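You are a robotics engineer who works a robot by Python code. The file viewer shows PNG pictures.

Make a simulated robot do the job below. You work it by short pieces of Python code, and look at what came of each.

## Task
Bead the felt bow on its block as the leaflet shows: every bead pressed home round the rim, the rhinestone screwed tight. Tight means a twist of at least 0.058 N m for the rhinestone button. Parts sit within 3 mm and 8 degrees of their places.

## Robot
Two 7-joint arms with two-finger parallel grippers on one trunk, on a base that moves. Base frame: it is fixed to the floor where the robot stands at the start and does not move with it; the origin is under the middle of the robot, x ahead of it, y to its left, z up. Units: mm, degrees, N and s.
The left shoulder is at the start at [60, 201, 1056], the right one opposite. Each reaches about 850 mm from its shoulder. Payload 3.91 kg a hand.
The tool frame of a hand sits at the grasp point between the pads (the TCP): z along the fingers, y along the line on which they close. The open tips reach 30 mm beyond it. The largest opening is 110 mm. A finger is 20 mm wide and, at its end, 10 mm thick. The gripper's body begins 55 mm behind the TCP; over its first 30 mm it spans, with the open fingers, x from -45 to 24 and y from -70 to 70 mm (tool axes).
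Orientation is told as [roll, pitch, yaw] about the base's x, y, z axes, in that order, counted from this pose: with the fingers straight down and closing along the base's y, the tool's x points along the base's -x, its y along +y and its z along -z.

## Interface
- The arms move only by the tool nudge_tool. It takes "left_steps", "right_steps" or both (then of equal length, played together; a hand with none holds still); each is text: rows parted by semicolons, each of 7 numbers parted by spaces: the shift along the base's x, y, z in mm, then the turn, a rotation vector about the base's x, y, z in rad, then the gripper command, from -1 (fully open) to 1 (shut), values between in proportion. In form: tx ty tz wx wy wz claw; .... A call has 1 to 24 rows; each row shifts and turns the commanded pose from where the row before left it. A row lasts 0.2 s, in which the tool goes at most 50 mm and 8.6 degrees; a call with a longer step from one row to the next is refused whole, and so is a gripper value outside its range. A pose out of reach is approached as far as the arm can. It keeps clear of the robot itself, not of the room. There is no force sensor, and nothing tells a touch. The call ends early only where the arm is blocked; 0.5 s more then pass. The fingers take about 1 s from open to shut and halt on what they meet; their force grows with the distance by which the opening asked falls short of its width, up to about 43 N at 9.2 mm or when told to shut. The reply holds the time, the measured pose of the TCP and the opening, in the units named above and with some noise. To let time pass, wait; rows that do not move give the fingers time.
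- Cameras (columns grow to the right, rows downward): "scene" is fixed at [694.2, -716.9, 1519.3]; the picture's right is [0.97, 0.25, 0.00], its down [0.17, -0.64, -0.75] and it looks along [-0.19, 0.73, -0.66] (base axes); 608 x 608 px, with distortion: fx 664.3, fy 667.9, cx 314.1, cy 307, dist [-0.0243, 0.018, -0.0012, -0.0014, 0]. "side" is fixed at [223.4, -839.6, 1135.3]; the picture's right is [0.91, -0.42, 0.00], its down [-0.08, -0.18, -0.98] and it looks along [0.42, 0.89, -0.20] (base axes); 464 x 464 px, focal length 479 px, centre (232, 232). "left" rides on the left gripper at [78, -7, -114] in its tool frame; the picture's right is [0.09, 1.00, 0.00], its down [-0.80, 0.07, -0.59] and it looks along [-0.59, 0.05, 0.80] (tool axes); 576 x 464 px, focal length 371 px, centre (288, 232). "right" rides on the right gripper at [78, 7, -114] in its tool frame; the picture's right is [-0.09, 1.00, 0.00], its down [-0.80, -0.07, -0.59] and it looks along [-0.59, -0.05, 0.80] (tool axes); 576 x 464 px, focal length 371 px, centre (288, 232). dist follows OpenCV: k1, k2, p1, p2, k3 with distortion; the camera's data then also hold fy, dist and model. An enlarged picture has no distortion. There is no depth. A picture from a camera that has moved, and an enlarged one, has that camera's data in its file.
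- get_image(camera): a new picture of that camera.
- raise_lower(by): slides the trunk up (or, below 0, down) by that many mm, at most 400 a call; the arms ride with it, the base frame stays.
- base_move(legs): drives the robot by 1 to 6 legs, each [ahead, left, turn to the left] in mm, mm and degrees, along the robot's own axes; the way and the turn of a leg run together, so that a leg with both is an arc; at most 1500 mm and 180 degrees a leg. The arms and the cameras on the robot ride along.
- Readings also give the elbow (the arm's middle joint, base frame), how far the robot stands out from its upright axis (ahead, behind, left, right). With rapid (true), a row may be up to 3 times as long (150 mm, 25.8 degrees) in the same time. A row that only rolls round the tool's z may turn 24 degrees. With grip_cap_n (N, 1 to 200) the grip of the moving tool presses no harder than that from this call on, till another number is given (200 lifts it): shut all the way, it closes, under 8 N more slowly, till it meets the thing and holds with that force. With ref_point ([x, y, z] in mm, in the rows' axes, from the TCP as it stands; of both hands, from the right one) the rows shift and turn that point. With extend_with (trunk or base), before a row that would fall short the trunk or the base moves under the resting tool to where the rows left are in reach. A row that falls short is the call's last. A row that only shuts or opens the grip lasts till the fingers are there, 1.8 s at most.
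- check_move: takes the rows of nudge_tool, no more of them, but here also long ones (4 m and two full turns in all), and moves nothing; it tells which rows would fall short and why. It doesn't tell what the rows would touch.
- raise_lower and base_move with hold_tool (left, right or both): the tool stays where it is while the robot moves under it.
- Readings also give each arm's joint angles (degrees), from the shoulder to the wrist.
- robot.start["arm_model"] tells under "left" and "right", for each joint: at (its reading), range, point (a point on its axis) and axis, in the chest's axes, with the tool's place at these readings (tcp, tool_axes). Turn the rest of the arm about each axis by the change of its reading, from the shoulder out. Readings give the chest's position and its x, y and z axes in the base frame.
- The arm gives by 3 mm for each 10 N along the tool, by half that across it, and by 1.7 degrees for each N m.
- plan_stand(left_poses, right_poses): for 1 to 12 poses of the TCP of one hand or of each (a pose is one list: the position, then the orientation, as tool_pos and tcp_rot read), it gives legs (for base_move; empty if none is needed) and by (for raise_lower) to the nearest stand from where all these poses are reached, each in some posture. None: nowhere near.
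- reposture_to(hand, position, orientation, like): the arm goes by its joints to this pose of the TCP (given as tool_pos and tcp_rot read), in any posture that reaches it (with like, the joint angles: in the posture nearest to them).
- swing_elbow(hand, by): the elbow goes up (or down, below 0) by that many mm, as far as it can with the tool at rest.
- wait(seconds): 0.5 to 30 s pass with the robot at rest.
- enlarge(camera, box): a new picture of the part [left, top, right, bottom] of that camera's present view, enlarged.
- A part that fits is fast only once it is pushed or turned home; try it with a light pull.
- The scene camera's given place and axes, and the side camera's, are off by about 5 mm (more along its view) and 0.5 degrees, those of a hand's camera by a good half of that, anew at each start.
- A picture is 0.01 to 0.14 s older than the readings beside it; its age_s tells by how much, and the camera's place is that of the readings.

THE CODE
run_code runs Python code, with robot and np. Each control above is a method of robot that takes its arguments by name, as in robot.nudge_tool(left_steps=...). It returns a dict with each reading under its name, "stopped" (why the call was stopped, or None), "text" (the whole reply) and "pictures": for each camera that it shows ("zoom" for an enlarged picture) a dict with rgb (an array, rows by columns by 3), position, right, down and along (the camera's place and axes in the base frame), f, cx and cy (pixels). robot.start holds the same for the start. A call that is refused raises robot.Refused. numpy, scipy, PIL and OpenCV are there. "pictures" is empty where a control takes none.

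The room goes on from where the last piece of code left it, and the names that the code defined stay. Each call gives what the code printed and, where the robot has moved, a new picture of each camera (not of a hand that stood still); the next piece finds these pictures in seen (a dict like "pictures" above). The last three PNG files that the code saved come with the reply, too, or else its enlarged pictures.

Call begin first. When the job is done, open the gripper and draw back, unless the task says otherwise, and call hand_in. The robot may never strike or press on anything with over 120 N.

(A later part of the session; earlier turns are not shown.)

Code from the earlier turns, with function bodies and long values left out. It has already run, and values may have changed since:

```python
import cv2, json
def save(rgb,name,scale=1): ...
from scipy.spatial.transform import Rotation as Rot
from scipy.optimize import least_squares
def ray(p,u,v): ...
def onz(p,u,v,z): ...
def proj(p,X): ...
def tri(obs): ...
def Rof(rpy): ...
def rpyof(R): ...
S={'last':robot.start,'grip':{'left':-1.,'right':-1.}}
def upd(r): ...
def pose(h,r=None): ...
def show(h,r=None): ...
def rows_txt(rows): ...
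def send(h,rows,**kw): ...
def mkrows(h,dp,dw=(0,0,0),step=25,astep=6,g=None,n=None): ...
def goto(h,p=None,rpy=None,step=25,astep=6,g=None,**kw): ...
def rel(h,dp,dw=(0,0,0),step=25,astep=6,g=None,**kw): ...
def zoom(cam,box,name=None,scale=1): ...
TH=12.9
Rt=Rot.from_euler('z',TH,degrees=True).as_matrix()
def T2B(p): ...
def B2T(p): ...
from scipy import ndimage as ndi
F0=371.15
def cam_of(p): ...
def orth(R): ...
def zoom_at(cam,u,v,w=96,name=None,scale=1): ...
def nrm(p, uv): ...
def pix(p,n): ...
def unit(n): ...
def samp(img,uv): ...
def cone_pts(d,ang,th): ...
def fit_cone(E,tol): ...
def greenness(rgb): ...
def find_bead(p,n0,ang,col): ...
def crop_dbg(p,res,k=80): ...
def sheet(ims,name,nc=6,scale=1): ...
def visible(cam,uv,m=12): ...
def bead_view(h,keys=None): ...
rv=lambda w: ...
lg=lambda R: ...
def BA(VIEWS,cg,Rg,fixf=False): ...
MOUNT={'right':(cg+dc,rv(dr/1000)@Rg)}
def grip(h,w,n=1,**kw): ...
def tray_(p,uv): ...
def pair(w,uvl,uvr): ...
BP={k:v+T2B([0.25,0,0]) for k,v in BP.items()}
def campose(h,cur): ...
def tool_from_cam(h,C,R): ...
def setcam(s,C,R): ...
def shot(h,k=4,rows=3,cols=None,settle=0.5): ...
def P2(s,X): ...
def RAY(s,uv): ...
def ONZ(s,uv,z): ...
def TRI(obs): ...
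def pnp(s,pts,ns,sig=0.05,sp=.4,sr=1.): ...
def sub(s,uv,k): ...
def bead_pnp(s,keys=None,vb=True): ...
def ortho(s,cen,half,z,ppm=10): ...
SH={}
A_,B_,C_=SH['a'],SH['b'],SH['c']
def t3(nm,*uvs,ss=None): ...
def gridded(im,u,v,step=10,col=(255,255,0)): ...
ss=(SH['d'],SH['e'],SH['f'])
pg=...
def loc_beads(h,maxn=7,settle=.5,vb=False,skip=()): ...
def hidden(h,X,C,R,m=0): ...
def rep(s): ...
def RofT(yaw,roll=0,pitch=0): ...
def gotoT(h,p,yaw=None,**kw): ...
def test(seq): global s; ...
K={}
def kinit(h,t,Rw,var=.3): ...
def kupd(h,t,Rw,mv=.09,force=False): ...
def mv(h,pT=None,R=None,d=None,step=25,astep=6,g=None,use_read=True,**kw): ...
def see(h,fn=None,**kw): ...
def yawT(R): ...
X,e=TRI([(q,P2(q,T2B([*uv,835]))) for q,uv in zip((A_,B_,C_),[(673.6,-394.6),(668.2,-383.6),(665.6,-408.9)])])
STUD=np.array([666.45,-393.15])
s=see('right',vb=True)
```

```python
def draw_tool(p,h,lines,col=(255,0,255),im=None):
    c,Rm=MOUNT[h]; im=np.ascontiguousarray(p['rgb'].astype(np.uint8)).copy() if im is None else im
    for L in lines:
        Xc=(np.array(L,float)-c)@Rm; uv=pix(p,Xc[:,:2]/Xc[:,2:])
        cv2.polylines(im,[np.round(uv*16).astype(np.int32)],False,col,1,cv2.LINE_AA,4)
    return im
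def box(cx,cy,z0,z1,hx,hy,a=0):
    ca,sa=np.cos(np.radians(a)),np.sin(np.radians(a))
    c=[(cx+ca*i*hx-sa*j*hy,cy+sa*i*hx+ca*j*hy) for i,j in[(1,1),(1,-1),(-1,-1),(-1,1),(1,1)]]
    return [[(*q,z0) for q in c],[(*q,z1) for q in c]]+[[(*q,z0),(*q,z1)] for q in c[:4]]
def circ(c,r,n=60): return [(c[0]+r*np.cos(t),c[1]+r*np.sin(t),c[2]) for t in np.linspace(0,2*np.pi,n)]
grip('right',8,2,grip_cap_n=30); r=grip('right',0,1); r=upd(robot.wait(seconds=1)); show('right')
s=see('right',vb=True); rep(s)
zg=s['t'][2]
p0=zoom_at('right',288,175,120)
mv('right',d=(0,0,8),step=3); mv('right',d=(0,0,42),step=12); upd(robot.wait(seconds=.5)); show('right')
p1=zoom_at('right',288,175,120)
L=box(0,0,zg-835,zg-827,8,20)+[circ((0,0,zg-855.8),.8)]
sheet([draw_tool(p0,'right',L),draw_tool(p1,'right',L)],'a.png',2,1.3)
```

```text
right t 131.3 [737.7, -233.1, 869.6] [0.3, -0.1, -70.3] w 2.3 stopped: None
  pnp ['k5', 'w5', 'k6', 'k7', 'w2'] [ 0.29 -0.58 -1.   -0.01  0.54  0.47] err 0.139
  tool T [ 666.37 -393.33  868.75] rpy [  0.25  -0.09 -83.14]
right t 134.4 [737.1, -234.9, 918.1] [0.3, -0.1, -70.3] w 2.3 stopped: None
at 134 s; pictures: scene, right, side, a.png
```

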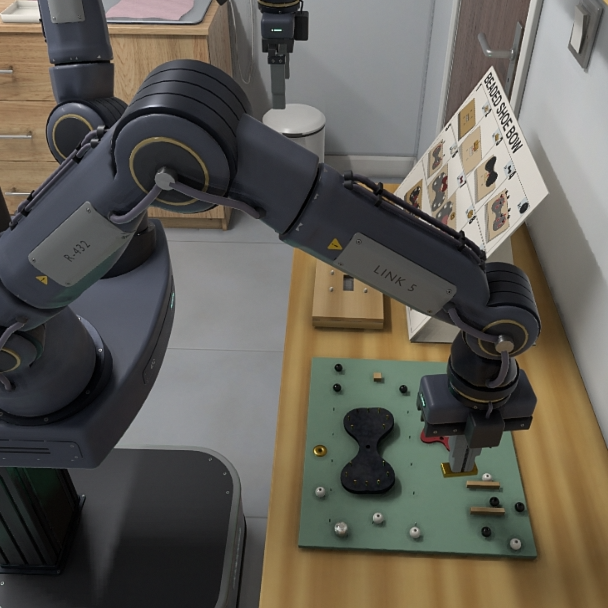

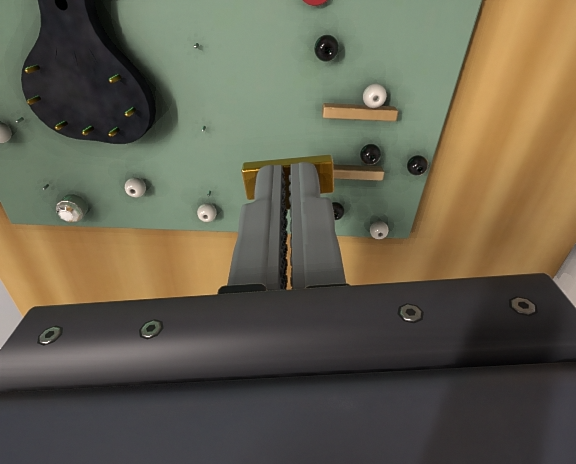

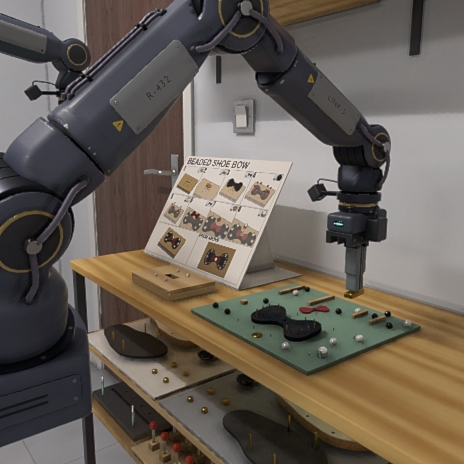

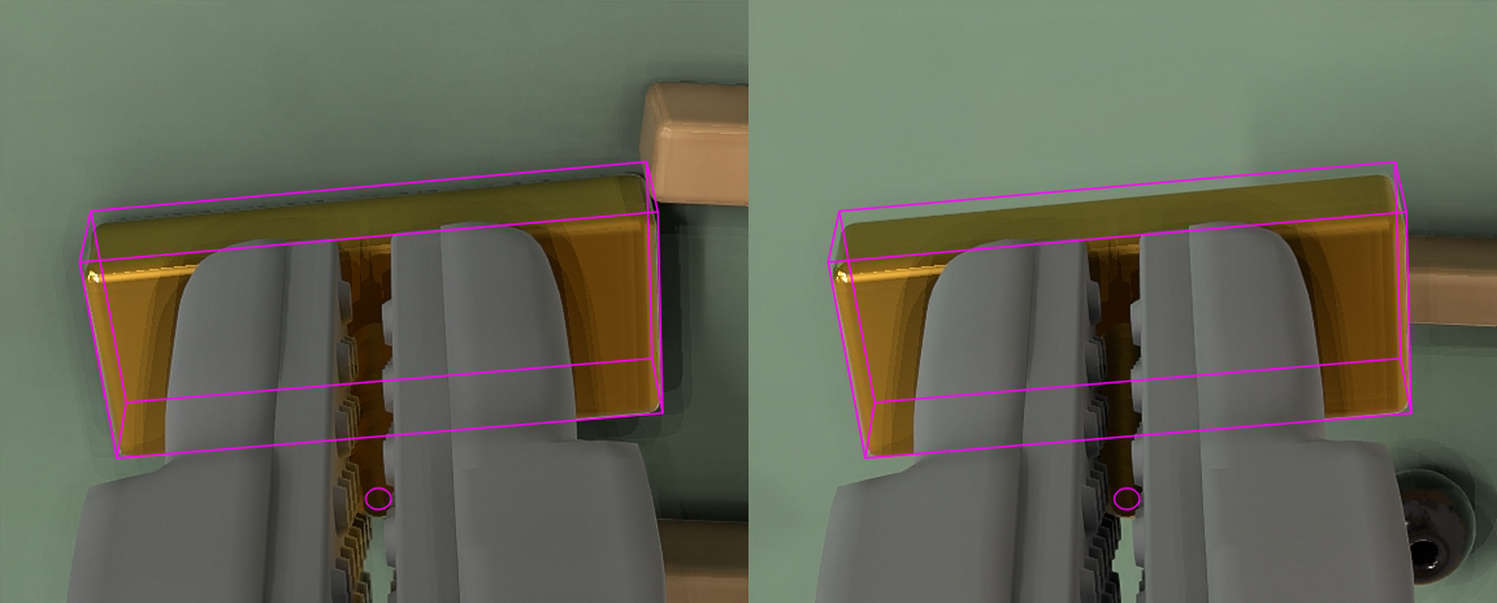

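```python
def feat_sat(rgb):
    a=rgb.astype(np.float32); return -(a[...,0]-a[...,2])/(a.sum(-1)/3+15)       # high inside grey pegs
def feat_gold(rgb):
    a=rgb.astype(np.float32); return ((a[...,0]+a[...,1])/2-a[...,2])/(a.sum(-1)/3+20)
def hull_of(p,C,R,X,prof,axis=None,n=48):
    t=np.linspace(0,2*np.pi,n,endpoint=False); A=np.eye(3) if axis is None else axis
    pts=np.concatenate([np.stack([r*np.cos(t),r*np.sin(t),z+0*t],1) for r,z in prof])@A.T+X
    Xc=(pts-C)@R; uv=pix(p,Xc[:,:2]/Xc[:,2:]).astype(np.float32)
    return cv2.convexHull(uv)[:,0].astype(float)
def resample(H,n=80):
    Hc=np.vstack([H,H[:1]]); d=np.r_[0,np.cumsum(np.linalg.norm(np.diff(Hc,axis=0),axis=1))]
    def at(s): s=s%d[-1]; return np.stack([np.interp(s,d,Hc[:,0]),np.interp(s,d,Hc[:,1])],1)
    s=np.linspace(0,d[-1],n,endpoint=False); q=at(s); tg=at(s+1)-at(s-1); tg/=np.linalg.norm(tg,axis=1,keepdims=True)
    nn=np.stack([tg[:,1],-tg[:,0]],1); nn*=np.sign(np.sum((q-q.mean(0))*nn,1))[:,None]; return q,nn
def fit_shape(p,H,feat,search,tol=1.2):
    """2-D shift of convex outline H on feature picture (high inside)"""
    c=H.mean(0); k=int(np.abs(H-c).max()*1.3+search+12); l,t=int(c[0])-k,int(c[1])-k
    rgb=cv2.getRectSubPix(np.ascontiguousarray(p['rgb']),(2*k+1,2*k+1),(l+k,t+k)); Fm=ndi.gaussian_filter(feat(rgb),.9)
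    q,nn=resample(H-[l,t]); ds=np.arange(-int(search),int(search)+1); DX,DY=np.meshgrid(ds,ds); D=np.stack([DX,DY],-1).astype(float)
    dd=samp(Fm,q[None,None]+D[:,:,None]-2.5*nn)-samp(Fm,q[None,None]+D[:,:,None]+2.5*nn)
    sc=np.clip(dd,-.3,.3).mean(-1); j=np.unravel_index(sc.argmax(),sc.shape); sh=D[j].copy(); gr=0.
    for w in (5,3):
        rs=np.linspace(-w,w,8*w+1); pr=samp(Fm,(q+sh)[:,None]+nn[:,None]*rs[None,:,None]); G=-np.gradient(pr,axis=1)
        e=rs[G.argmax(1)]; wt=np.clip(G.max(1)/np.percentile(G.max(1),70),0,1)**2
        A=np.c_[nn,np.ones(len(nn))]; ww=wt.copy()
        for _ in range(8):
            x=np.linalg.solve((A.T*ww)@A+np.diag([1e-3,1e-3,.5]),(A.T*ww)@e); rs_=e-A@x; ww=wt/(1+(rs_/tol*1.5)**2)**2
        E=q+sh+nn*e[:,None]+[l,t]; sh=sh+x[:2]; gr=x[2]
    return dict(sh=sh,grow=gr,score=sc.max(),frac=float(np.mean((np.abs(rs_)<tol)&(wt>.15))),E=E,H=H+sh)
def dbg_shape(p,r,k=60,sc=2):
    c=r['H'].mean(0); l,t=int(c[0])-k,int(c[1])-k
    im=cv2.resize(cv2.getRectSubPix(np.ascontiguousarray(p['rgb']),(2*k+1,2*k+1),(l+k,t+k)),None,fx=sc,fy=sc,interpolation=cv2.INTER_CUBIC)
    cv2.polylines(im,[np.round(((r['H']-[l,t]+.5)*sc-.5)*16).astype(np.int32)],True,(255,0,255),1,cv2.LINE_AA,4); return im
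PEGPROF=[(3,0),(3,3.6),(1.3,6.2)]
PEG={i:np.array([*x[:2],843.]) for i,x in enumerate(pg)}
ims=[];EO=[]
for j,q in enumerate(ss):
    C,R=cam_of(q)
    for i,X in PEG.items():
        r=fit_shape(q,hull_of(q,C,R,X,PEGPROF),feat_sat,14); ims.append(dbg_shape(q,r,45,2)); EO.append((j,i,r['E'])); print(j,i,r['sh'],round(r['grow'],2),r['frac'],round(r['score'],2))
sheet(ims,'a.png',6)
```

```text
0 0 [0.74 1.33] -0.06 0.975 0.28
0 1 [1.61 1.13] -0.16 1.0 0.27
0 2 [ 1.05 -0.81] -0.26 1.0 0.27
0 3 [ 0.3  -1.25] -0.28 0.925 0.27
1 0 [ 2.6  -1.63] 0.08 0.925 0.23
1 1 [3.42 1.37] 0.16 1.0 0.24
1 2 [3.22 1.52] 0.03 0.9875 0.25
1 3 [ 2.75 -0.82] 0.14 0.9375 0.24
2 0 [3.66 3.83] -0.08 1.0 0.26
2 1 [3.98 3.42] -0.15 0.925 0.24
2 2 [1.62 2.93] -0.16 0.9625 0.25
2 3 [1.12 2.88] -0.11 0.9625 0.25
at 134 s; pictures: a.png
```

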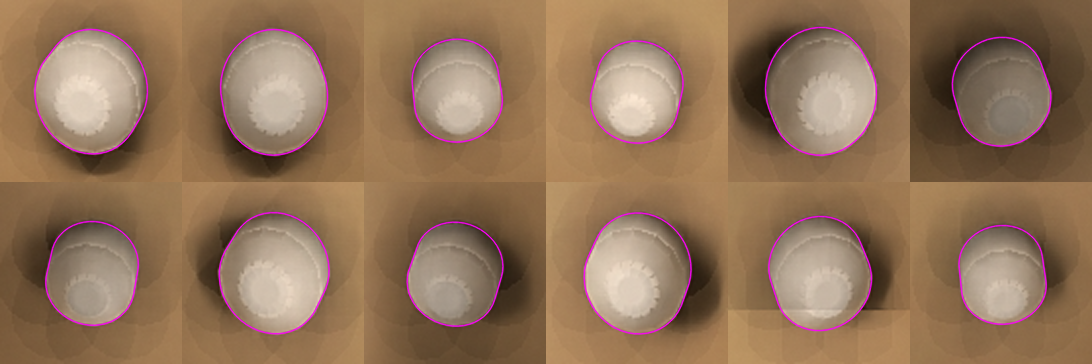

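```python
def obs_n(p,C,R,X,sh):
    Xc=R.T@(X-C); return Xc[:2]/Xc[2]+np.array(sh)/p['f']
OB=[]
for j,q in enumerate(ss):
    C,R=cam_of(q)
    for i,X in PEG.items():
        r=fit_shape(q,hull_of(q,C,R,X,PEGPROF),feat_sat,14); OB.append((j,i,obs_n(q,C,R,X+[0,0,2],r['sh'])))
SG=[(-1,-1),(-1,1),(1,1),(1,-1)]
def rz(a): return Rot.from_euler('z',a,degrees=True).as_matrix()
def pegs_of(x): return [T2B(np.array(x[:3])+rz(x[3])@[sg[0]*x[4],sg[1]*x[5],0]) for sg in SG]
def res(x):
    G=pegs_of(x); out=[]; D=x[6:].reshape(-1,6)
    for j,i,n in OB:
        C,R=ss[j]['prior']; Xc=(rv(D[j,3:]/1000)@R).T@(G[i]+[0,0,2]-C-D[j,:3]); out+=list((Xc[:2]/Xc[2]-n)*F0/.05)
    return np.r_[out,(D[:,:3]/.4).ravel(),(D[:,3:]/1.).ravel()]
o=least_squares(res,np.r_[545,-8,843,-1.6,27.5,21.6,np.zeros(18)]); print(o.x[:6],o.x[6:].reshape(-1,6),np.abs(o.fun[:24]).max()*.05)
BLK=o.x[:6].copy(); PEG=dict(enumerate(pegs_of(BLK)))
for q,d in zip(ss,o.x[6:].reshape(-1,6)): setcam(q,q['prior'][0]+d[:3],rv(d[3:]/1000)@q['prior'][1])
def draw_world(p,lines,col=(255,0,255),im=None,CR=None):
    C,R=CR or cam_of(p); im=np.ascontiguousarray(p['rgb'].astype(np.uint8)).copy() if im is None else im
    for L in lines:
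        Xc=(np.array(L,float)@Rt.T-C)@R; uv=pix(p,Xc[:,:2]/Xc[:,2:])
        cv2.polylines(im,[np.round(uv*16).astype(np.int32)],False,col,1,cv2.LINE_AA,4)
    return im
ims=[]
for q in ss:
    z=sub(q,P2(q,T2B(BLK[:3])),220); ims.append(draw_world(z,box(BLK[0],BLK[1],BLK[2],BLK[2]-8,8.3,20.3,BLK[3])+box(BLK[0],BLK[1],BLK[2],BLK[2],9.1,21.1,BLK[3])))
sheet(ims,'a.png',3)
def start_loc(h,settle=.5):
    if settle: upd(robot.wait(seconds=settle))
    cur=robot.get_image(camera=h)['pictures'][h]; s=dict(f=F0,cx=288,cy=232,h=h,rgb=cur['rgb'],tool=pose(h)); setcam(s,*campose(h,cur)); s['prior']=cam_of(s); return s
def loc_pegs(h,settle=.5,vb=False,skip=()):
    s=start_loc(h,settle); C,R=s['prior']; pts=[];ns=[];used=[];s['dbg']=[]
    for i,X in PEG.items():
        Xc=R.T@(X-C); uv=Xc[:2]/Xc[2]*F0+[288,232]
        if i in skip or not(12<uv[0]<564 and 12<uv[1]<268) or hidden(h,X+[0,0,2],C,R,3.5): continue
        p=zoom_at(h,*uv); r=fit_shape(p,hull_of(p,C,R,X,PEGPROF),feat_sat,24); s['dbg'].append(dbg_shape(p,r,60,1))
        if r['frac']>.7: pts.append(X+[0,0,2]); ns.append(obs_n(p,C,R,X+[0,0,2],r['sh'])); used.append(i)
    if pts:
        x,e=pnp(s,pts,ns)
        if vb: print('  pnp',used,x,'err',np.abs(e).max().round(3))
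    s['used']=used; s['t'],s['Rw']=tool_from_cam(h,*cam_of(s)); return s
CLIPOFF=np.array([-.4,0,zg-827])   # clip's bottom centre in the tool frame
def tcp_for(ptT,off,yaw): return np.array(ptT,float)-Rt.T@RofT(yaw)@np.array(off,float)
mv('right',[600,-250,950],-45); mv('right',tcp_for([BLK[0],BLK[1],900],CLIPOFF,BLK[3]),BLK[3])
mv('right',tcp_for([BLK[0],BLK[1],865],CLIPOFF,BLK[3]),BLK[3],step=12); s=see('right',loc_pegs,vb=True); rep(s)
mv('right',tcp_for([BLK[0],BLK[1],BLK[2]+3],CLIPOFF,BLK[3]),BLK[3],step=6); s=see('right',loc_pegs,vb=True); rep(s)
print('clip bottom at',B2T(s['t']+s['Rw']@CLIPOFF))
p1=zoom_at('right',288,175,144); save(draw_world(p1,box(BLK[0],BLK[1],BLK[2],BLK[2],8.3,20.3,BLK[3]),CR=cam_of(s)),'b.png',1.6)
```

```text
[545.12  -8.06 843.41  -1.71  27.42  21.67] [[ 0.04 -0.2   0.38 -0.61 -0.1   0.43]
 [ 0.34  0.18 -0.61 -0.35 -0.17 -0.82]
 [-0.37  0.03  0.22 -0.16  0.39  0.03]] 0.02728294604447424
  pnp [0, 1] [-0.09  0.09  0.16  0.15  0.05 -0.17] err 0.006
  tool T [544.71  -6.93 906.38] rpy [ 0.09  0.11 -1.8 ]
  pnp [0, 1] [ 0.16  0.46 -0.02  0.28 -0.14  0.19] err 0.003
  tool T [544.97  -7.13 887.87] rpy [ 0.07  0.09 -1.81]
clip bottom at [545.31  -7.09 846.13]
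at 142 s; pictures: scene, right, side, a.png, b.png
```

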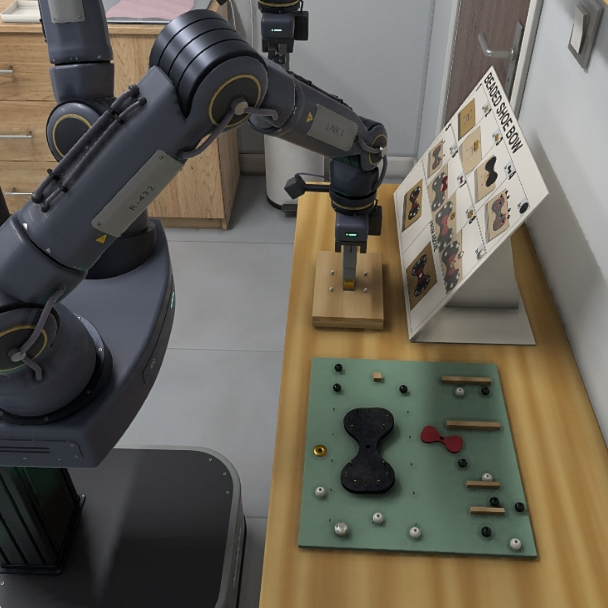

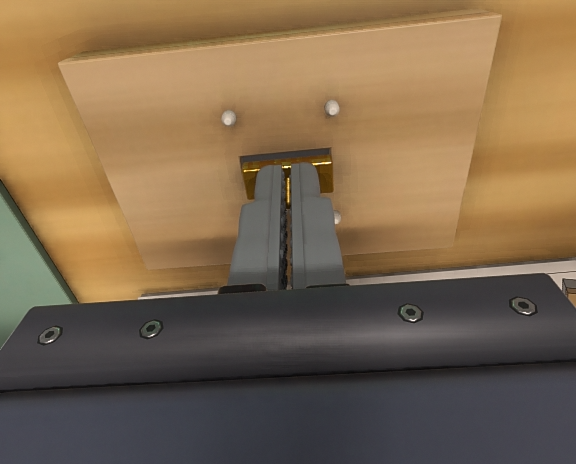

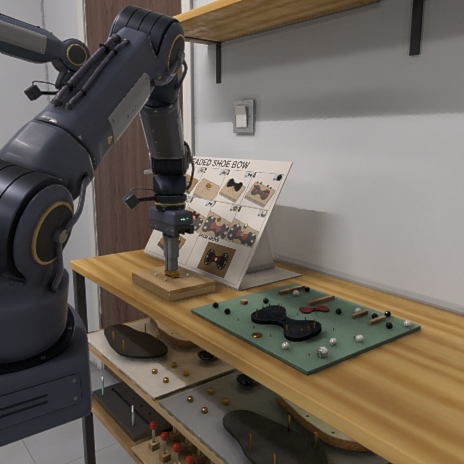

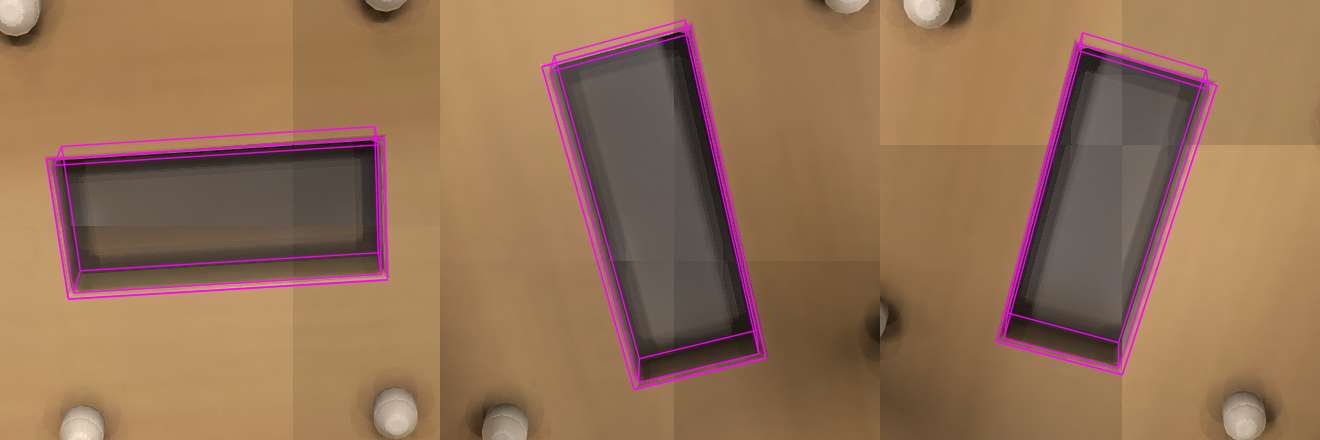

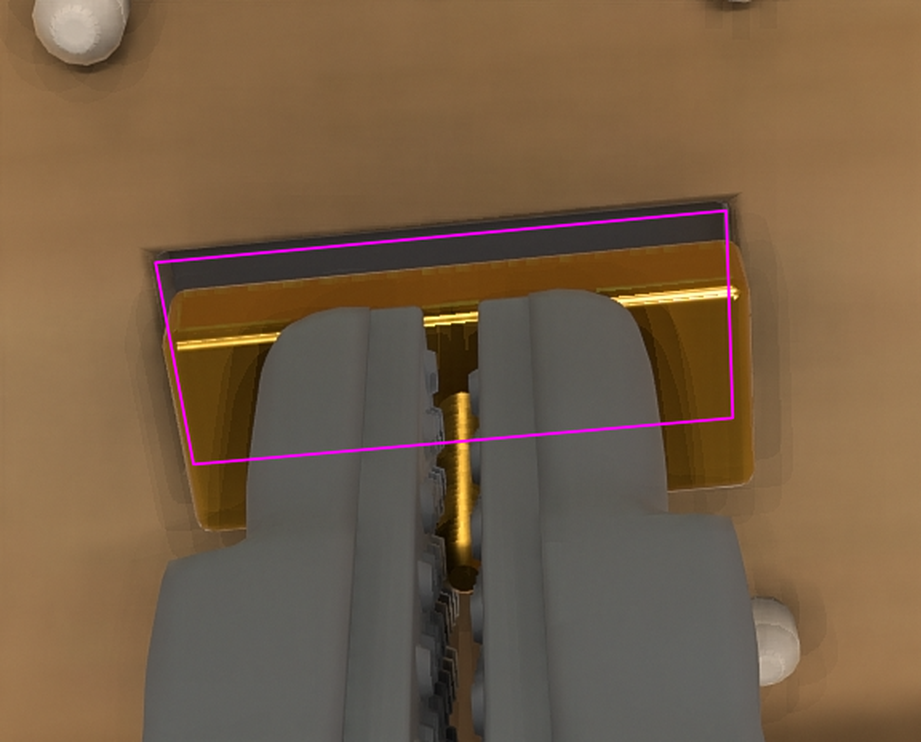

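```python
def servo(h,pT,yaw,fn,tol=.35,n=5,ztol=.8,**kw):
    pT=np.array(pT,float)
    for i in range(n):
        mv(h,pT,yaw,step=5); s=see(h,fn,**kw); e=B2T(s['t'])-pT; print('   servo',i,e,s['used'])
        if np.hypot(*e[:2])<tol and abs(e[2])<ztol: break
        K[h]['p']=K[h]['p']+.4*(s['t']-K[h]['p'])
        if np.linalg.norm(T2B(pT)-K[h]['p'])<.8: mv(h,d=(0,0,2))
    return s
tgt=tcp_for([BLK[0],BLK[1],BLK[2]+1.3],CLIPOFF,BLK[3])
s=servo('right',tgt,BLK[3],loc_pegs); ims=[]
ims.append(draw_world(zoom_at('right',288,175,144),box(BLK[0],BLK[1],BLK[2],BLK[2],8.3,20.3,BLK[3]),CR=cam_of(s)))
e=B2T(s['t'])-tgt
if np.hypot(*e[:2])<.5:
    mv('right',d=(0,0,-4),step=1); s=loc_pegs('right'); print(B2T(s['t']+s['Rw']@CLIPOFF),B2T(K['right']['p']-s['t']))
    ims.append(draw_tool(zoom_at('right',288,175,144),'right',box(-.4,0,zg-835,zg-827,8,20)))
sheet(ims,'a.png',2,1.2)
```

```text
servo 0 [ 0.18  0.75 -0.46] [0, 1]
   servo 1 [ 0.03 -0.67  0.32] [0, 1]
   servo 2 [-0.17  0.2   0.06] [0, 1]
[545.49  -8.13 840.64] [-0.46  0.14  0.09]
at 148 s; pictures: scene, right, side, a.png
```

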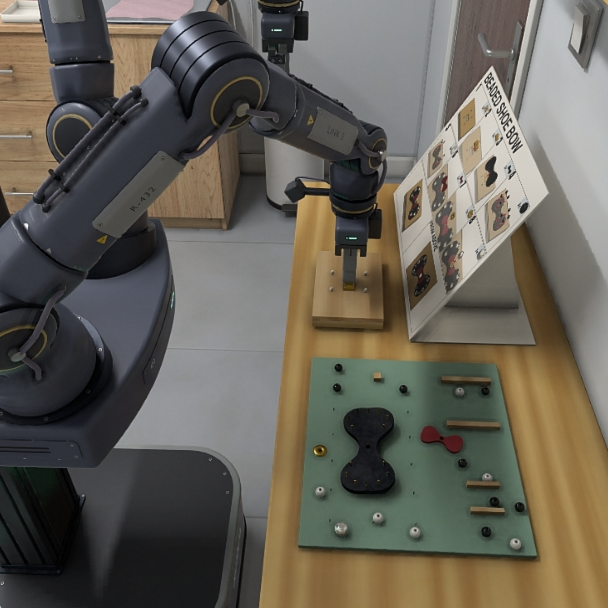

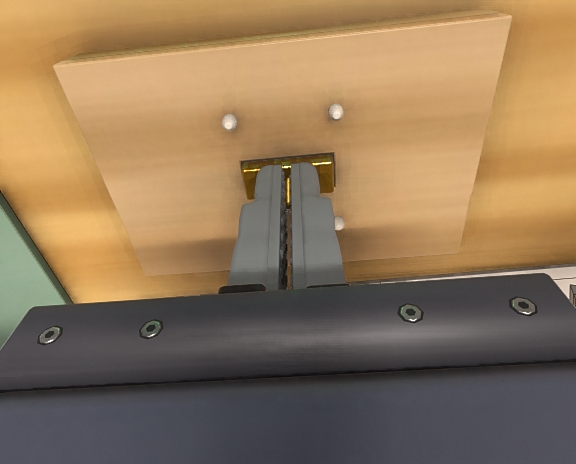

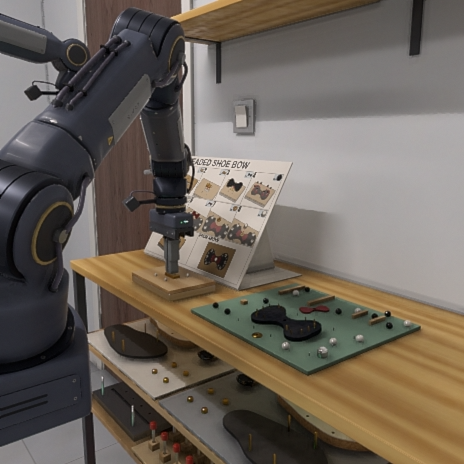

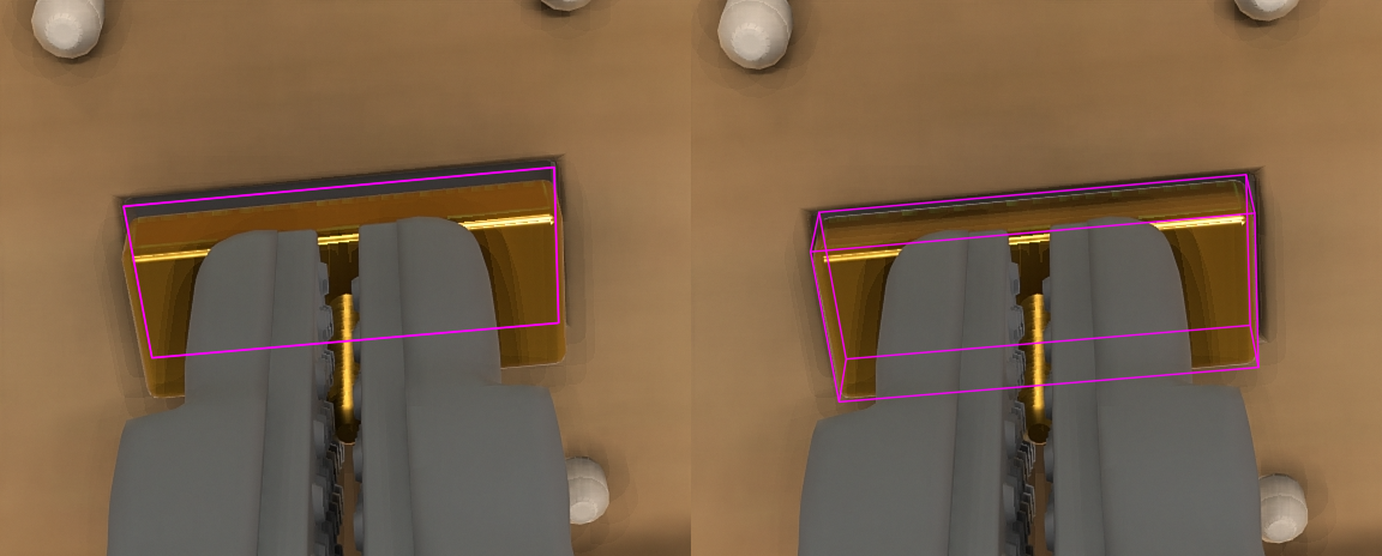

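```python
for dz in (-3,-2,-1.5,-1.5):
    mv('right',d=(0,0,dz),step=1); s=loc_pegs('right'); lag=B2T(s['t']-K['right']['p'])
    print('clip bottom',B2T(s['t']+s['Rw']@CLIPOFF),'lag',lag,'reading',B2T(pose('right')[0]))
    if lag[2]>1.5: break
save(draw_tool(zoom_at('right',288,175,144),'right',box(-.4,0,zg-835,zg-827,8,20)),'a.png',1.5)
```

```text
clip bottom [545.21  -8.39 837.6 ] lag [ 0.19 -0.44 -0.13] reading [545.12  -7.79 879.3 ]
clip bottom [544.87  -7.83 835.72] lag [-0.13  0.14 -0.01] reading [544.57  -8.39 878.1 ]
clip bottom [545.52  -7.81 835.07] lag [0.44 0.15 0.84] reading [545.45  -8.59 876.8 ]
clip bottom [545.54  -7.77 835.05] lag [0.47 0.19 2.32] reading [545.47  -8.49 876.7 ]
at 152 s; pictures: scene, right, side, a.png
```

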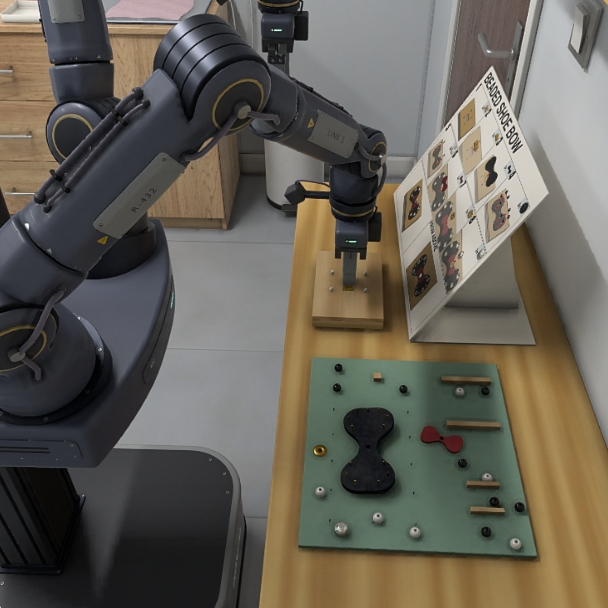

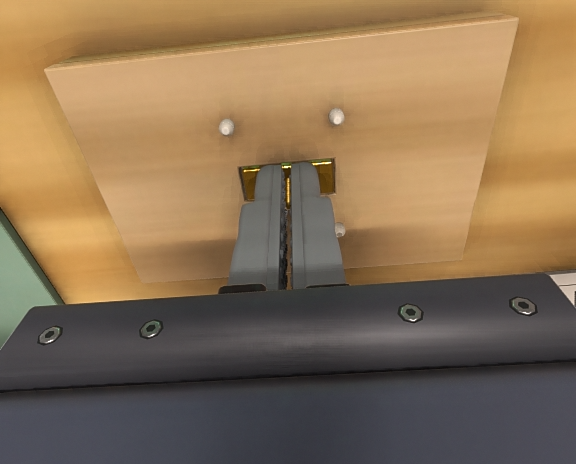

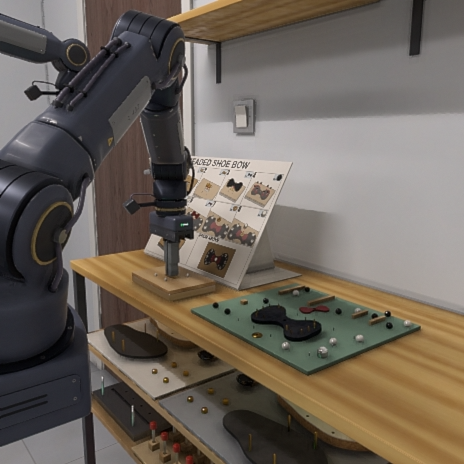

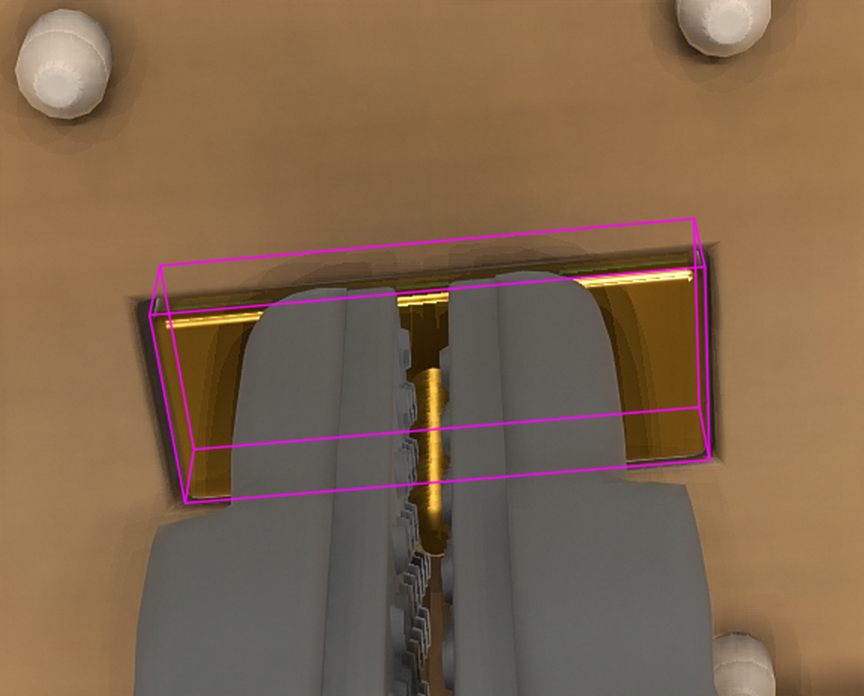

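```python
mv('right',d=(0,0,1.8),step=1); grip('right',30,2); mv('right',d=(0,0,30),step=8)
s=see('right',loc_pegs,vb=True); rep(s); sClip=s; pClip=zoom_at('right',288,140,144,'a.png',1.2)
grip('right',110,1)
mv('right',[545,-10,960]); mv('right',[560,-330,960],0)
for nm,pos,yaw in [('g',(570,-328,930),0),('h',(560,-335,930),85),('i',(560,-320,930),-85)]:
    mv('right',pos,yaw); SH[nm]=shot('right'); bead_pnp(SH[nm]); 
sheet([cv2.resize(SH[n]['rgb'][:1200,200:2100],None,fx=.38,fy=.38,interpolation=cv2.INTER_AREA) for n in 'ghi'],'b.png',2)
```

```text
pnp [0, 1] [ 0.33  0.68  0.62  0.6  -0.38 -0.41] err 0.014
  tool T [544.76  -8.4  906.58] rpy [-0.59  0.06 -1.85]
pnp ['k2', 'k5', 'w2'] [-0.02  0.02 -0.27  0.05 -0.21  0.54] err 0.008
pnp ['k2', 'k3', 'k5'] [-0.05  0.07 -0.    0.77 -0.64  0.35] err 0.071
pnp ['k7', 'w1', 'w2', 'w5'] [-0.12  0.59  0.91 -0.17 -0.38 -0.4 ] err 0.14
at 175 s; pictures: scene, right, side, a.png, b.png
```

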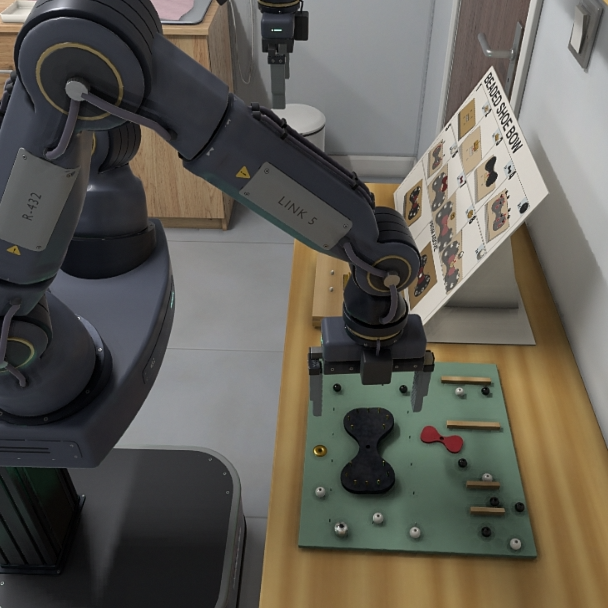

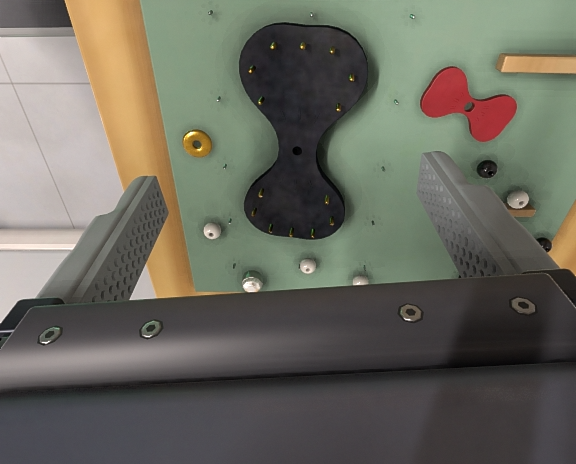

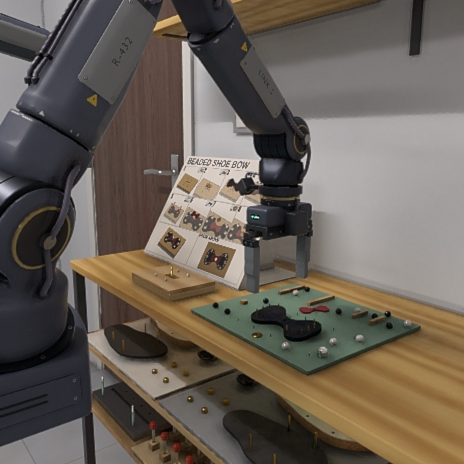

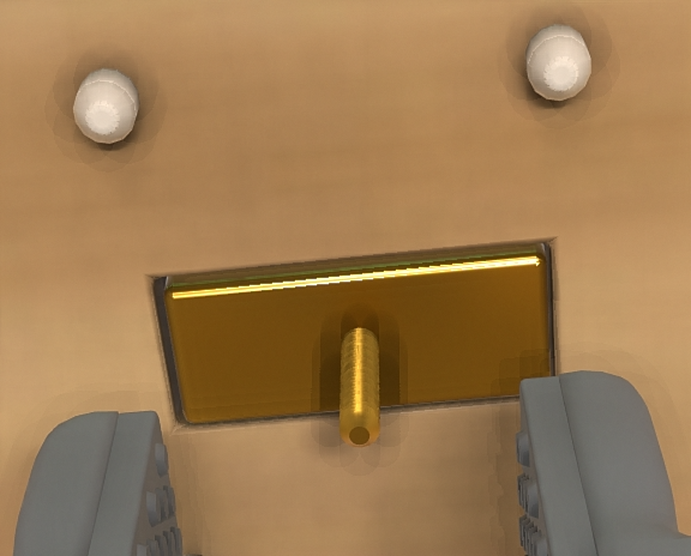

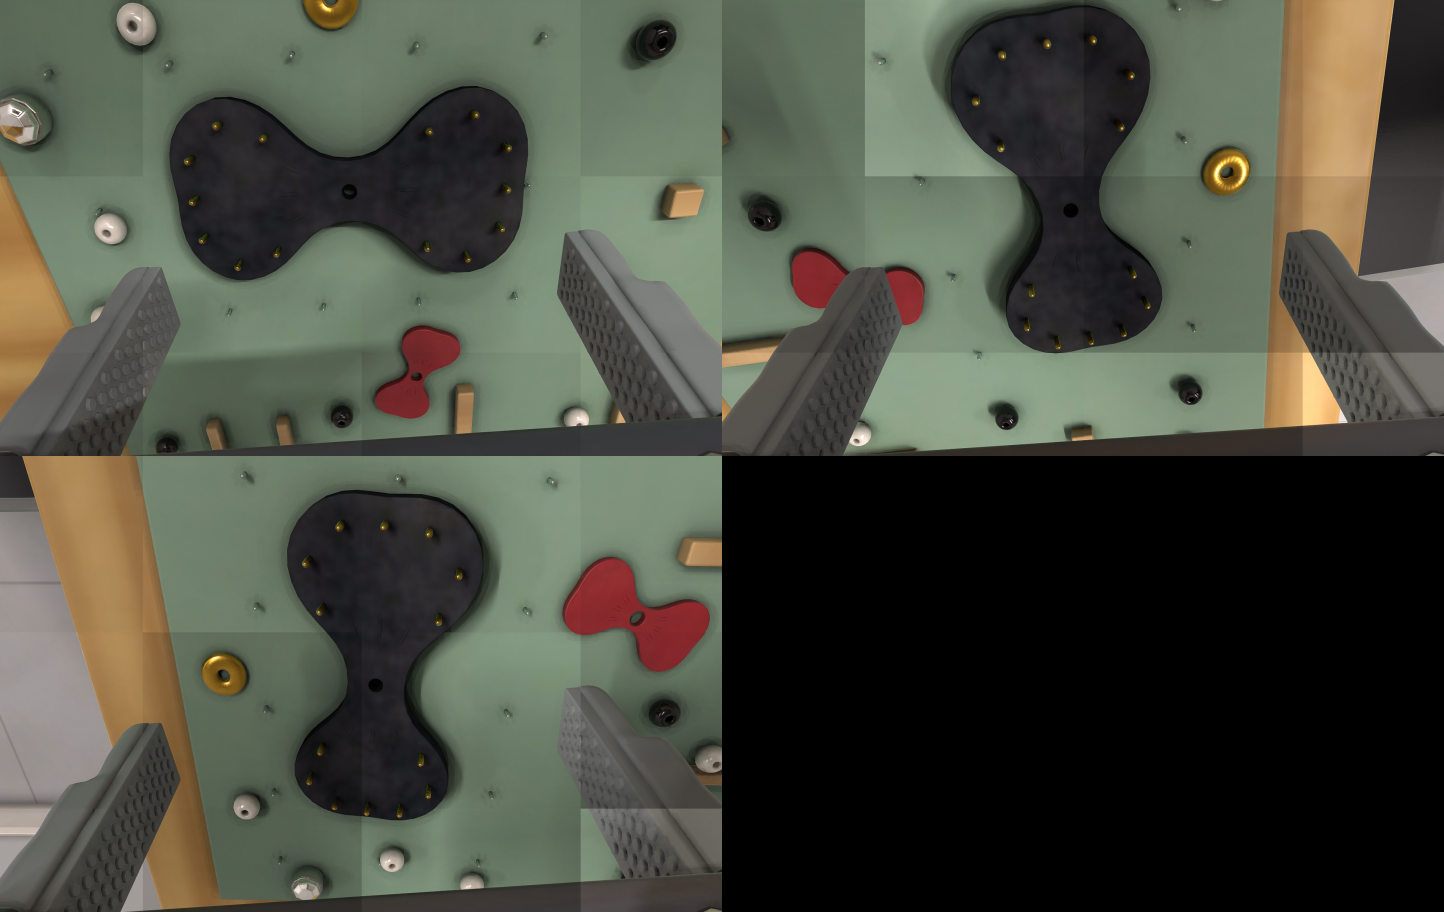

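```python
G_,H_,I_=SH['g'],SH['h'],SH['i']
def f38(uv,ox=0,oy=0): return np.array([(uv[0]-ox+.5)/.38+200-.5,(uv[1]-oy+.5)/.38-.5])
X,e=TRI([(G_,f38((349,191))),(H_,f38((1071,210),722)),(I_,f38((375,685),0,456))]); print('hole',B2T(X),e); hb=B2T(X)
def bright(im,g=.55): return (255*(im/255.)**g).astype(np.uint8)
im,u,v=ortho(G_,hb,(42,70),hb[2],9); save(gridded(bright(im),u,v),'a.png')
zoom('side',[245,295,325,345],'b.png',2)
save(bright(C_['rgb'][:800,:600]),'c.png')
```

```text
hole [ 565.41 -332.35  839.43] [0.03, 0.15, 0.12]
at 175 s; pictures: a.png, b.png, c.png
```

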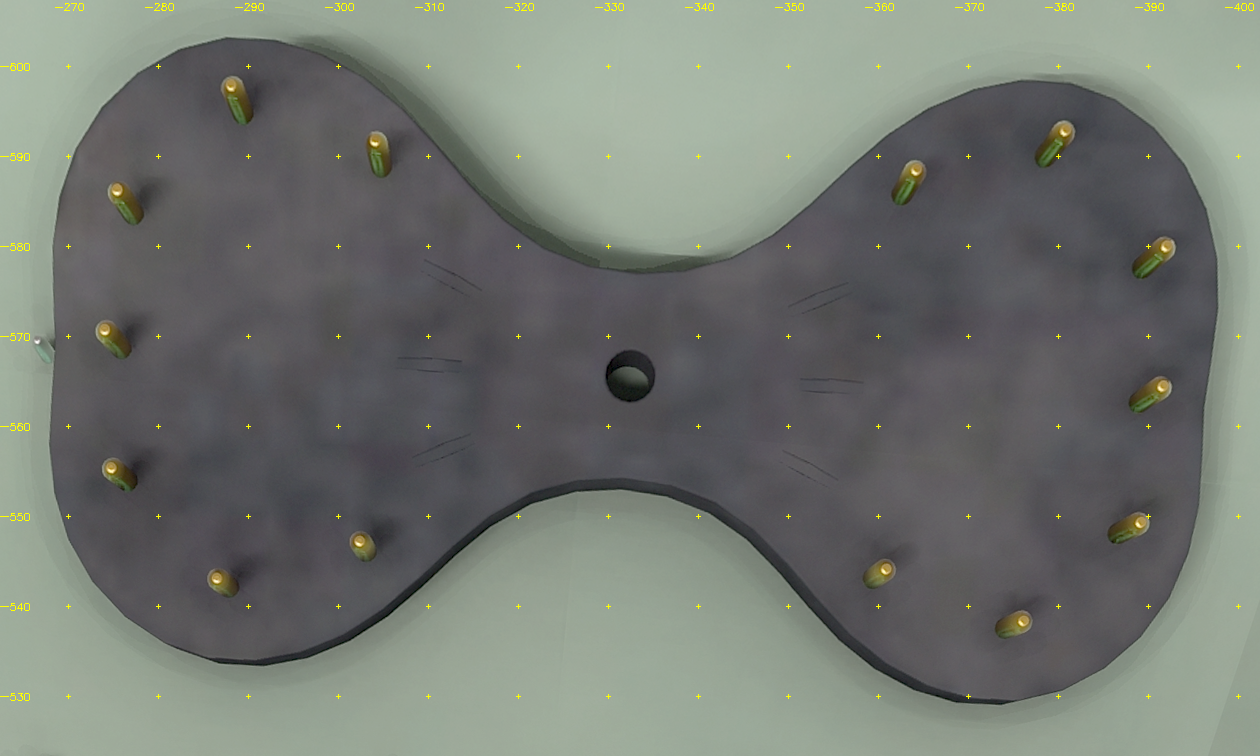

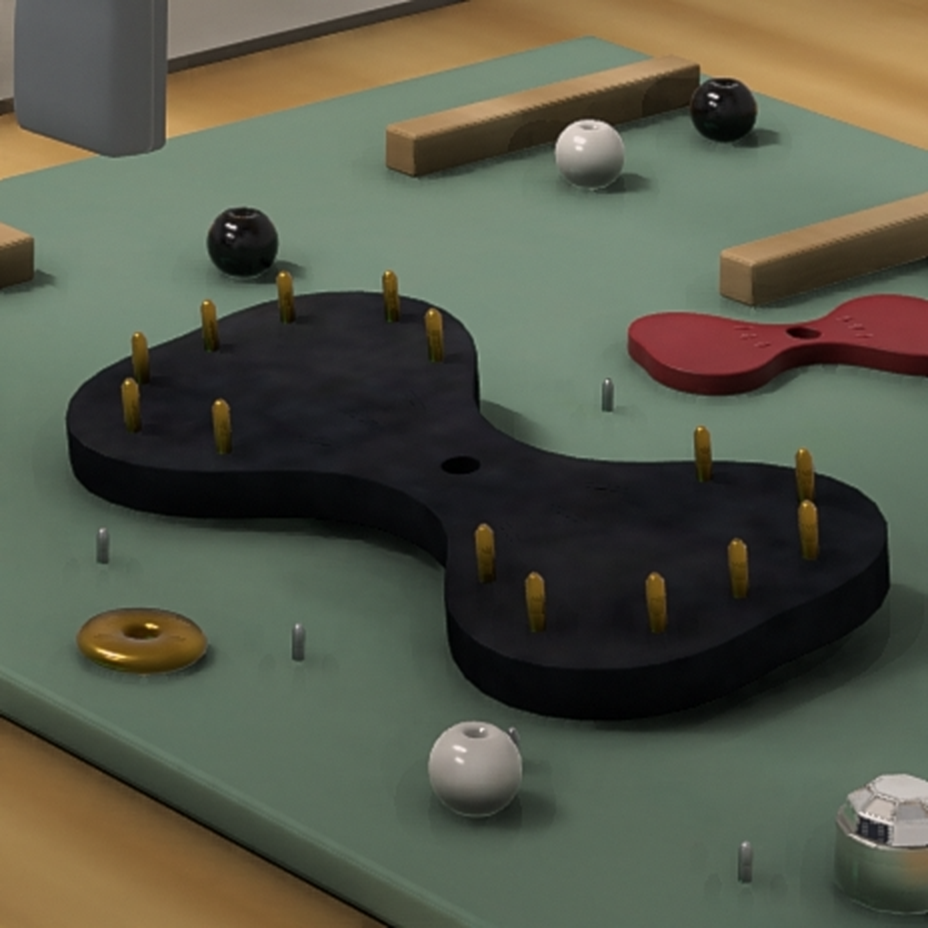

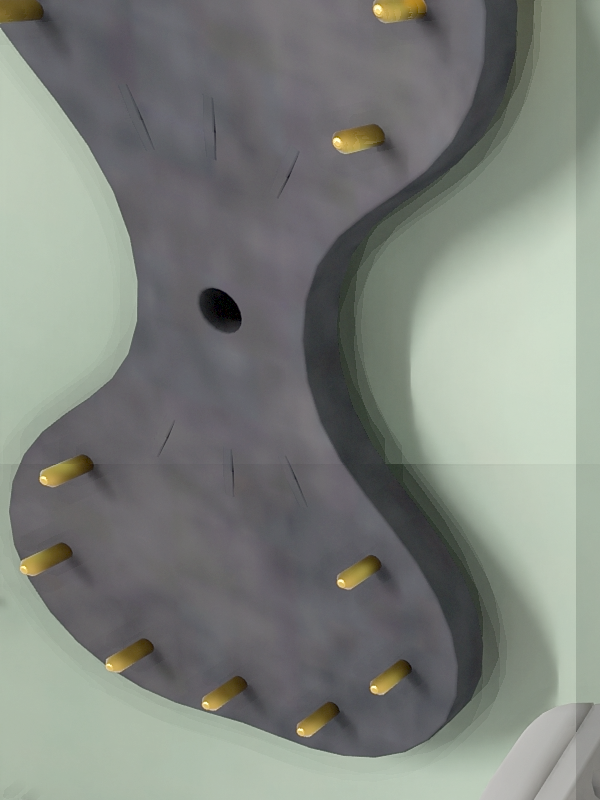

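```python
def px2T(x,y,cen=hb,hu=42,hv=70,ppm=9): return np.array([cen[0]+hu-(y+.5)/ppm,cen[1]+hv-(x+.5)/ppm,cen[2]])
base_px=[(381,165),(242,112),(132,213),(120,346),(126,479),(227,586),(365,550),(903,194),(1046,155),(1144,266),(1140,401),(1119,532),(1007,627),(875,577)]
PIN0=[T2B(px2T(*q)) for q in base_px]
PINPROF=[(1.25,0),(1.25,6.3),(.55,8.)]
def fit_pins(views,X0,prof,search=14):
    O={};ims=[]
    for j,q in enumerate(views):
        C,R=cam_of(q)
        for i,X in enumerate(X0):
            uv=P2(q,X)
            if not(40<uv[0]<2260 and 40<uv[1]<1080): continue
            r=fit_shape(q,hull_of(q,C,R,X,prof),feat_gold,search); ims.append(dbg_shape(q,r,35,1.5))
            if r['frac']>.5: O[j,i]=(obs_n(q,C,R,X+[0,0,4],r['sh']),r)
    return O,ims
vs=(G_,H_,I_,C_,B_)
O,ims=fit_pins(vs,PIN0,PINPROF)
sheet(ims,'a.png',14)
PX=[]
for i in range(14):
    X,e=TRI([(vs[j],pix(vs[j],O[j,i][0])) for j in range(len(vs)) if (j,i) in O]); X=X-[0,0,4]; PX.append(X); print(i,B2T(X),e)
print(np.mean([o[1]['grow'] for o in O.values()]),np.mean([o[1]['frac'] for o in O.values()]))
```

```text
0 [ 362.11 -341.95 1295.01] [0.0]
1 [ 468.5  -327.37 1078.08] [0.0]
2 [ 582.18 -277.48  841.28] [0.03, 0.03]
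3 [ 567.94 -275.87  839.58] [0.04, 0.04]
4 [ 553.45 -276.28  839.34] [0.16, 0.16]
5 [316.97 105.86 421.89] [0.0]
6 [ 318.12 -376.24 1649.74] [0.0]
7 [ 808.98  -73.89 1353.19] [0.0]
8 [ 587.95 -377.58  842.78] [0.06, 0.06]
9 [ 576.3  -388.71  840.95] [0.0, 0.0]
10 [ 411.45 -247.61 1252.08] [0.0]
Traceback (most recent call last):
  File "code30", line 21, in <module>
    X,e=TRI([(vs[j],pix(vs[j],O[j,i][0])) for j in range(len(vs)) if (j,i) in O]); X=X-[0,0,4]; PX.append(X); print(i,B2T(X),e)
        ~~~^^^^^^^^^^^^^^^^^^^^^^^^^^^^^^^^^^^^^^^^^^^^^^^^^^^^^^^^^^^^^^^^^^^^^^
  File "code16", line 27, in TRI
    def TRI(obs): return tri([(s,uv[0]+.5,uv[1]+.5) for s,uv in obs])
                         ~~~^^^^^^^^^^^^^^^^^^^^^^^^^^^^^^^^^^^^^^^^^
  File "code3", line 27, in tri
    X=np.linalg.solve(A,b)
numpy.linalg.LinAlgError: Singular matrix
at 175 s; pictures: a.png
```

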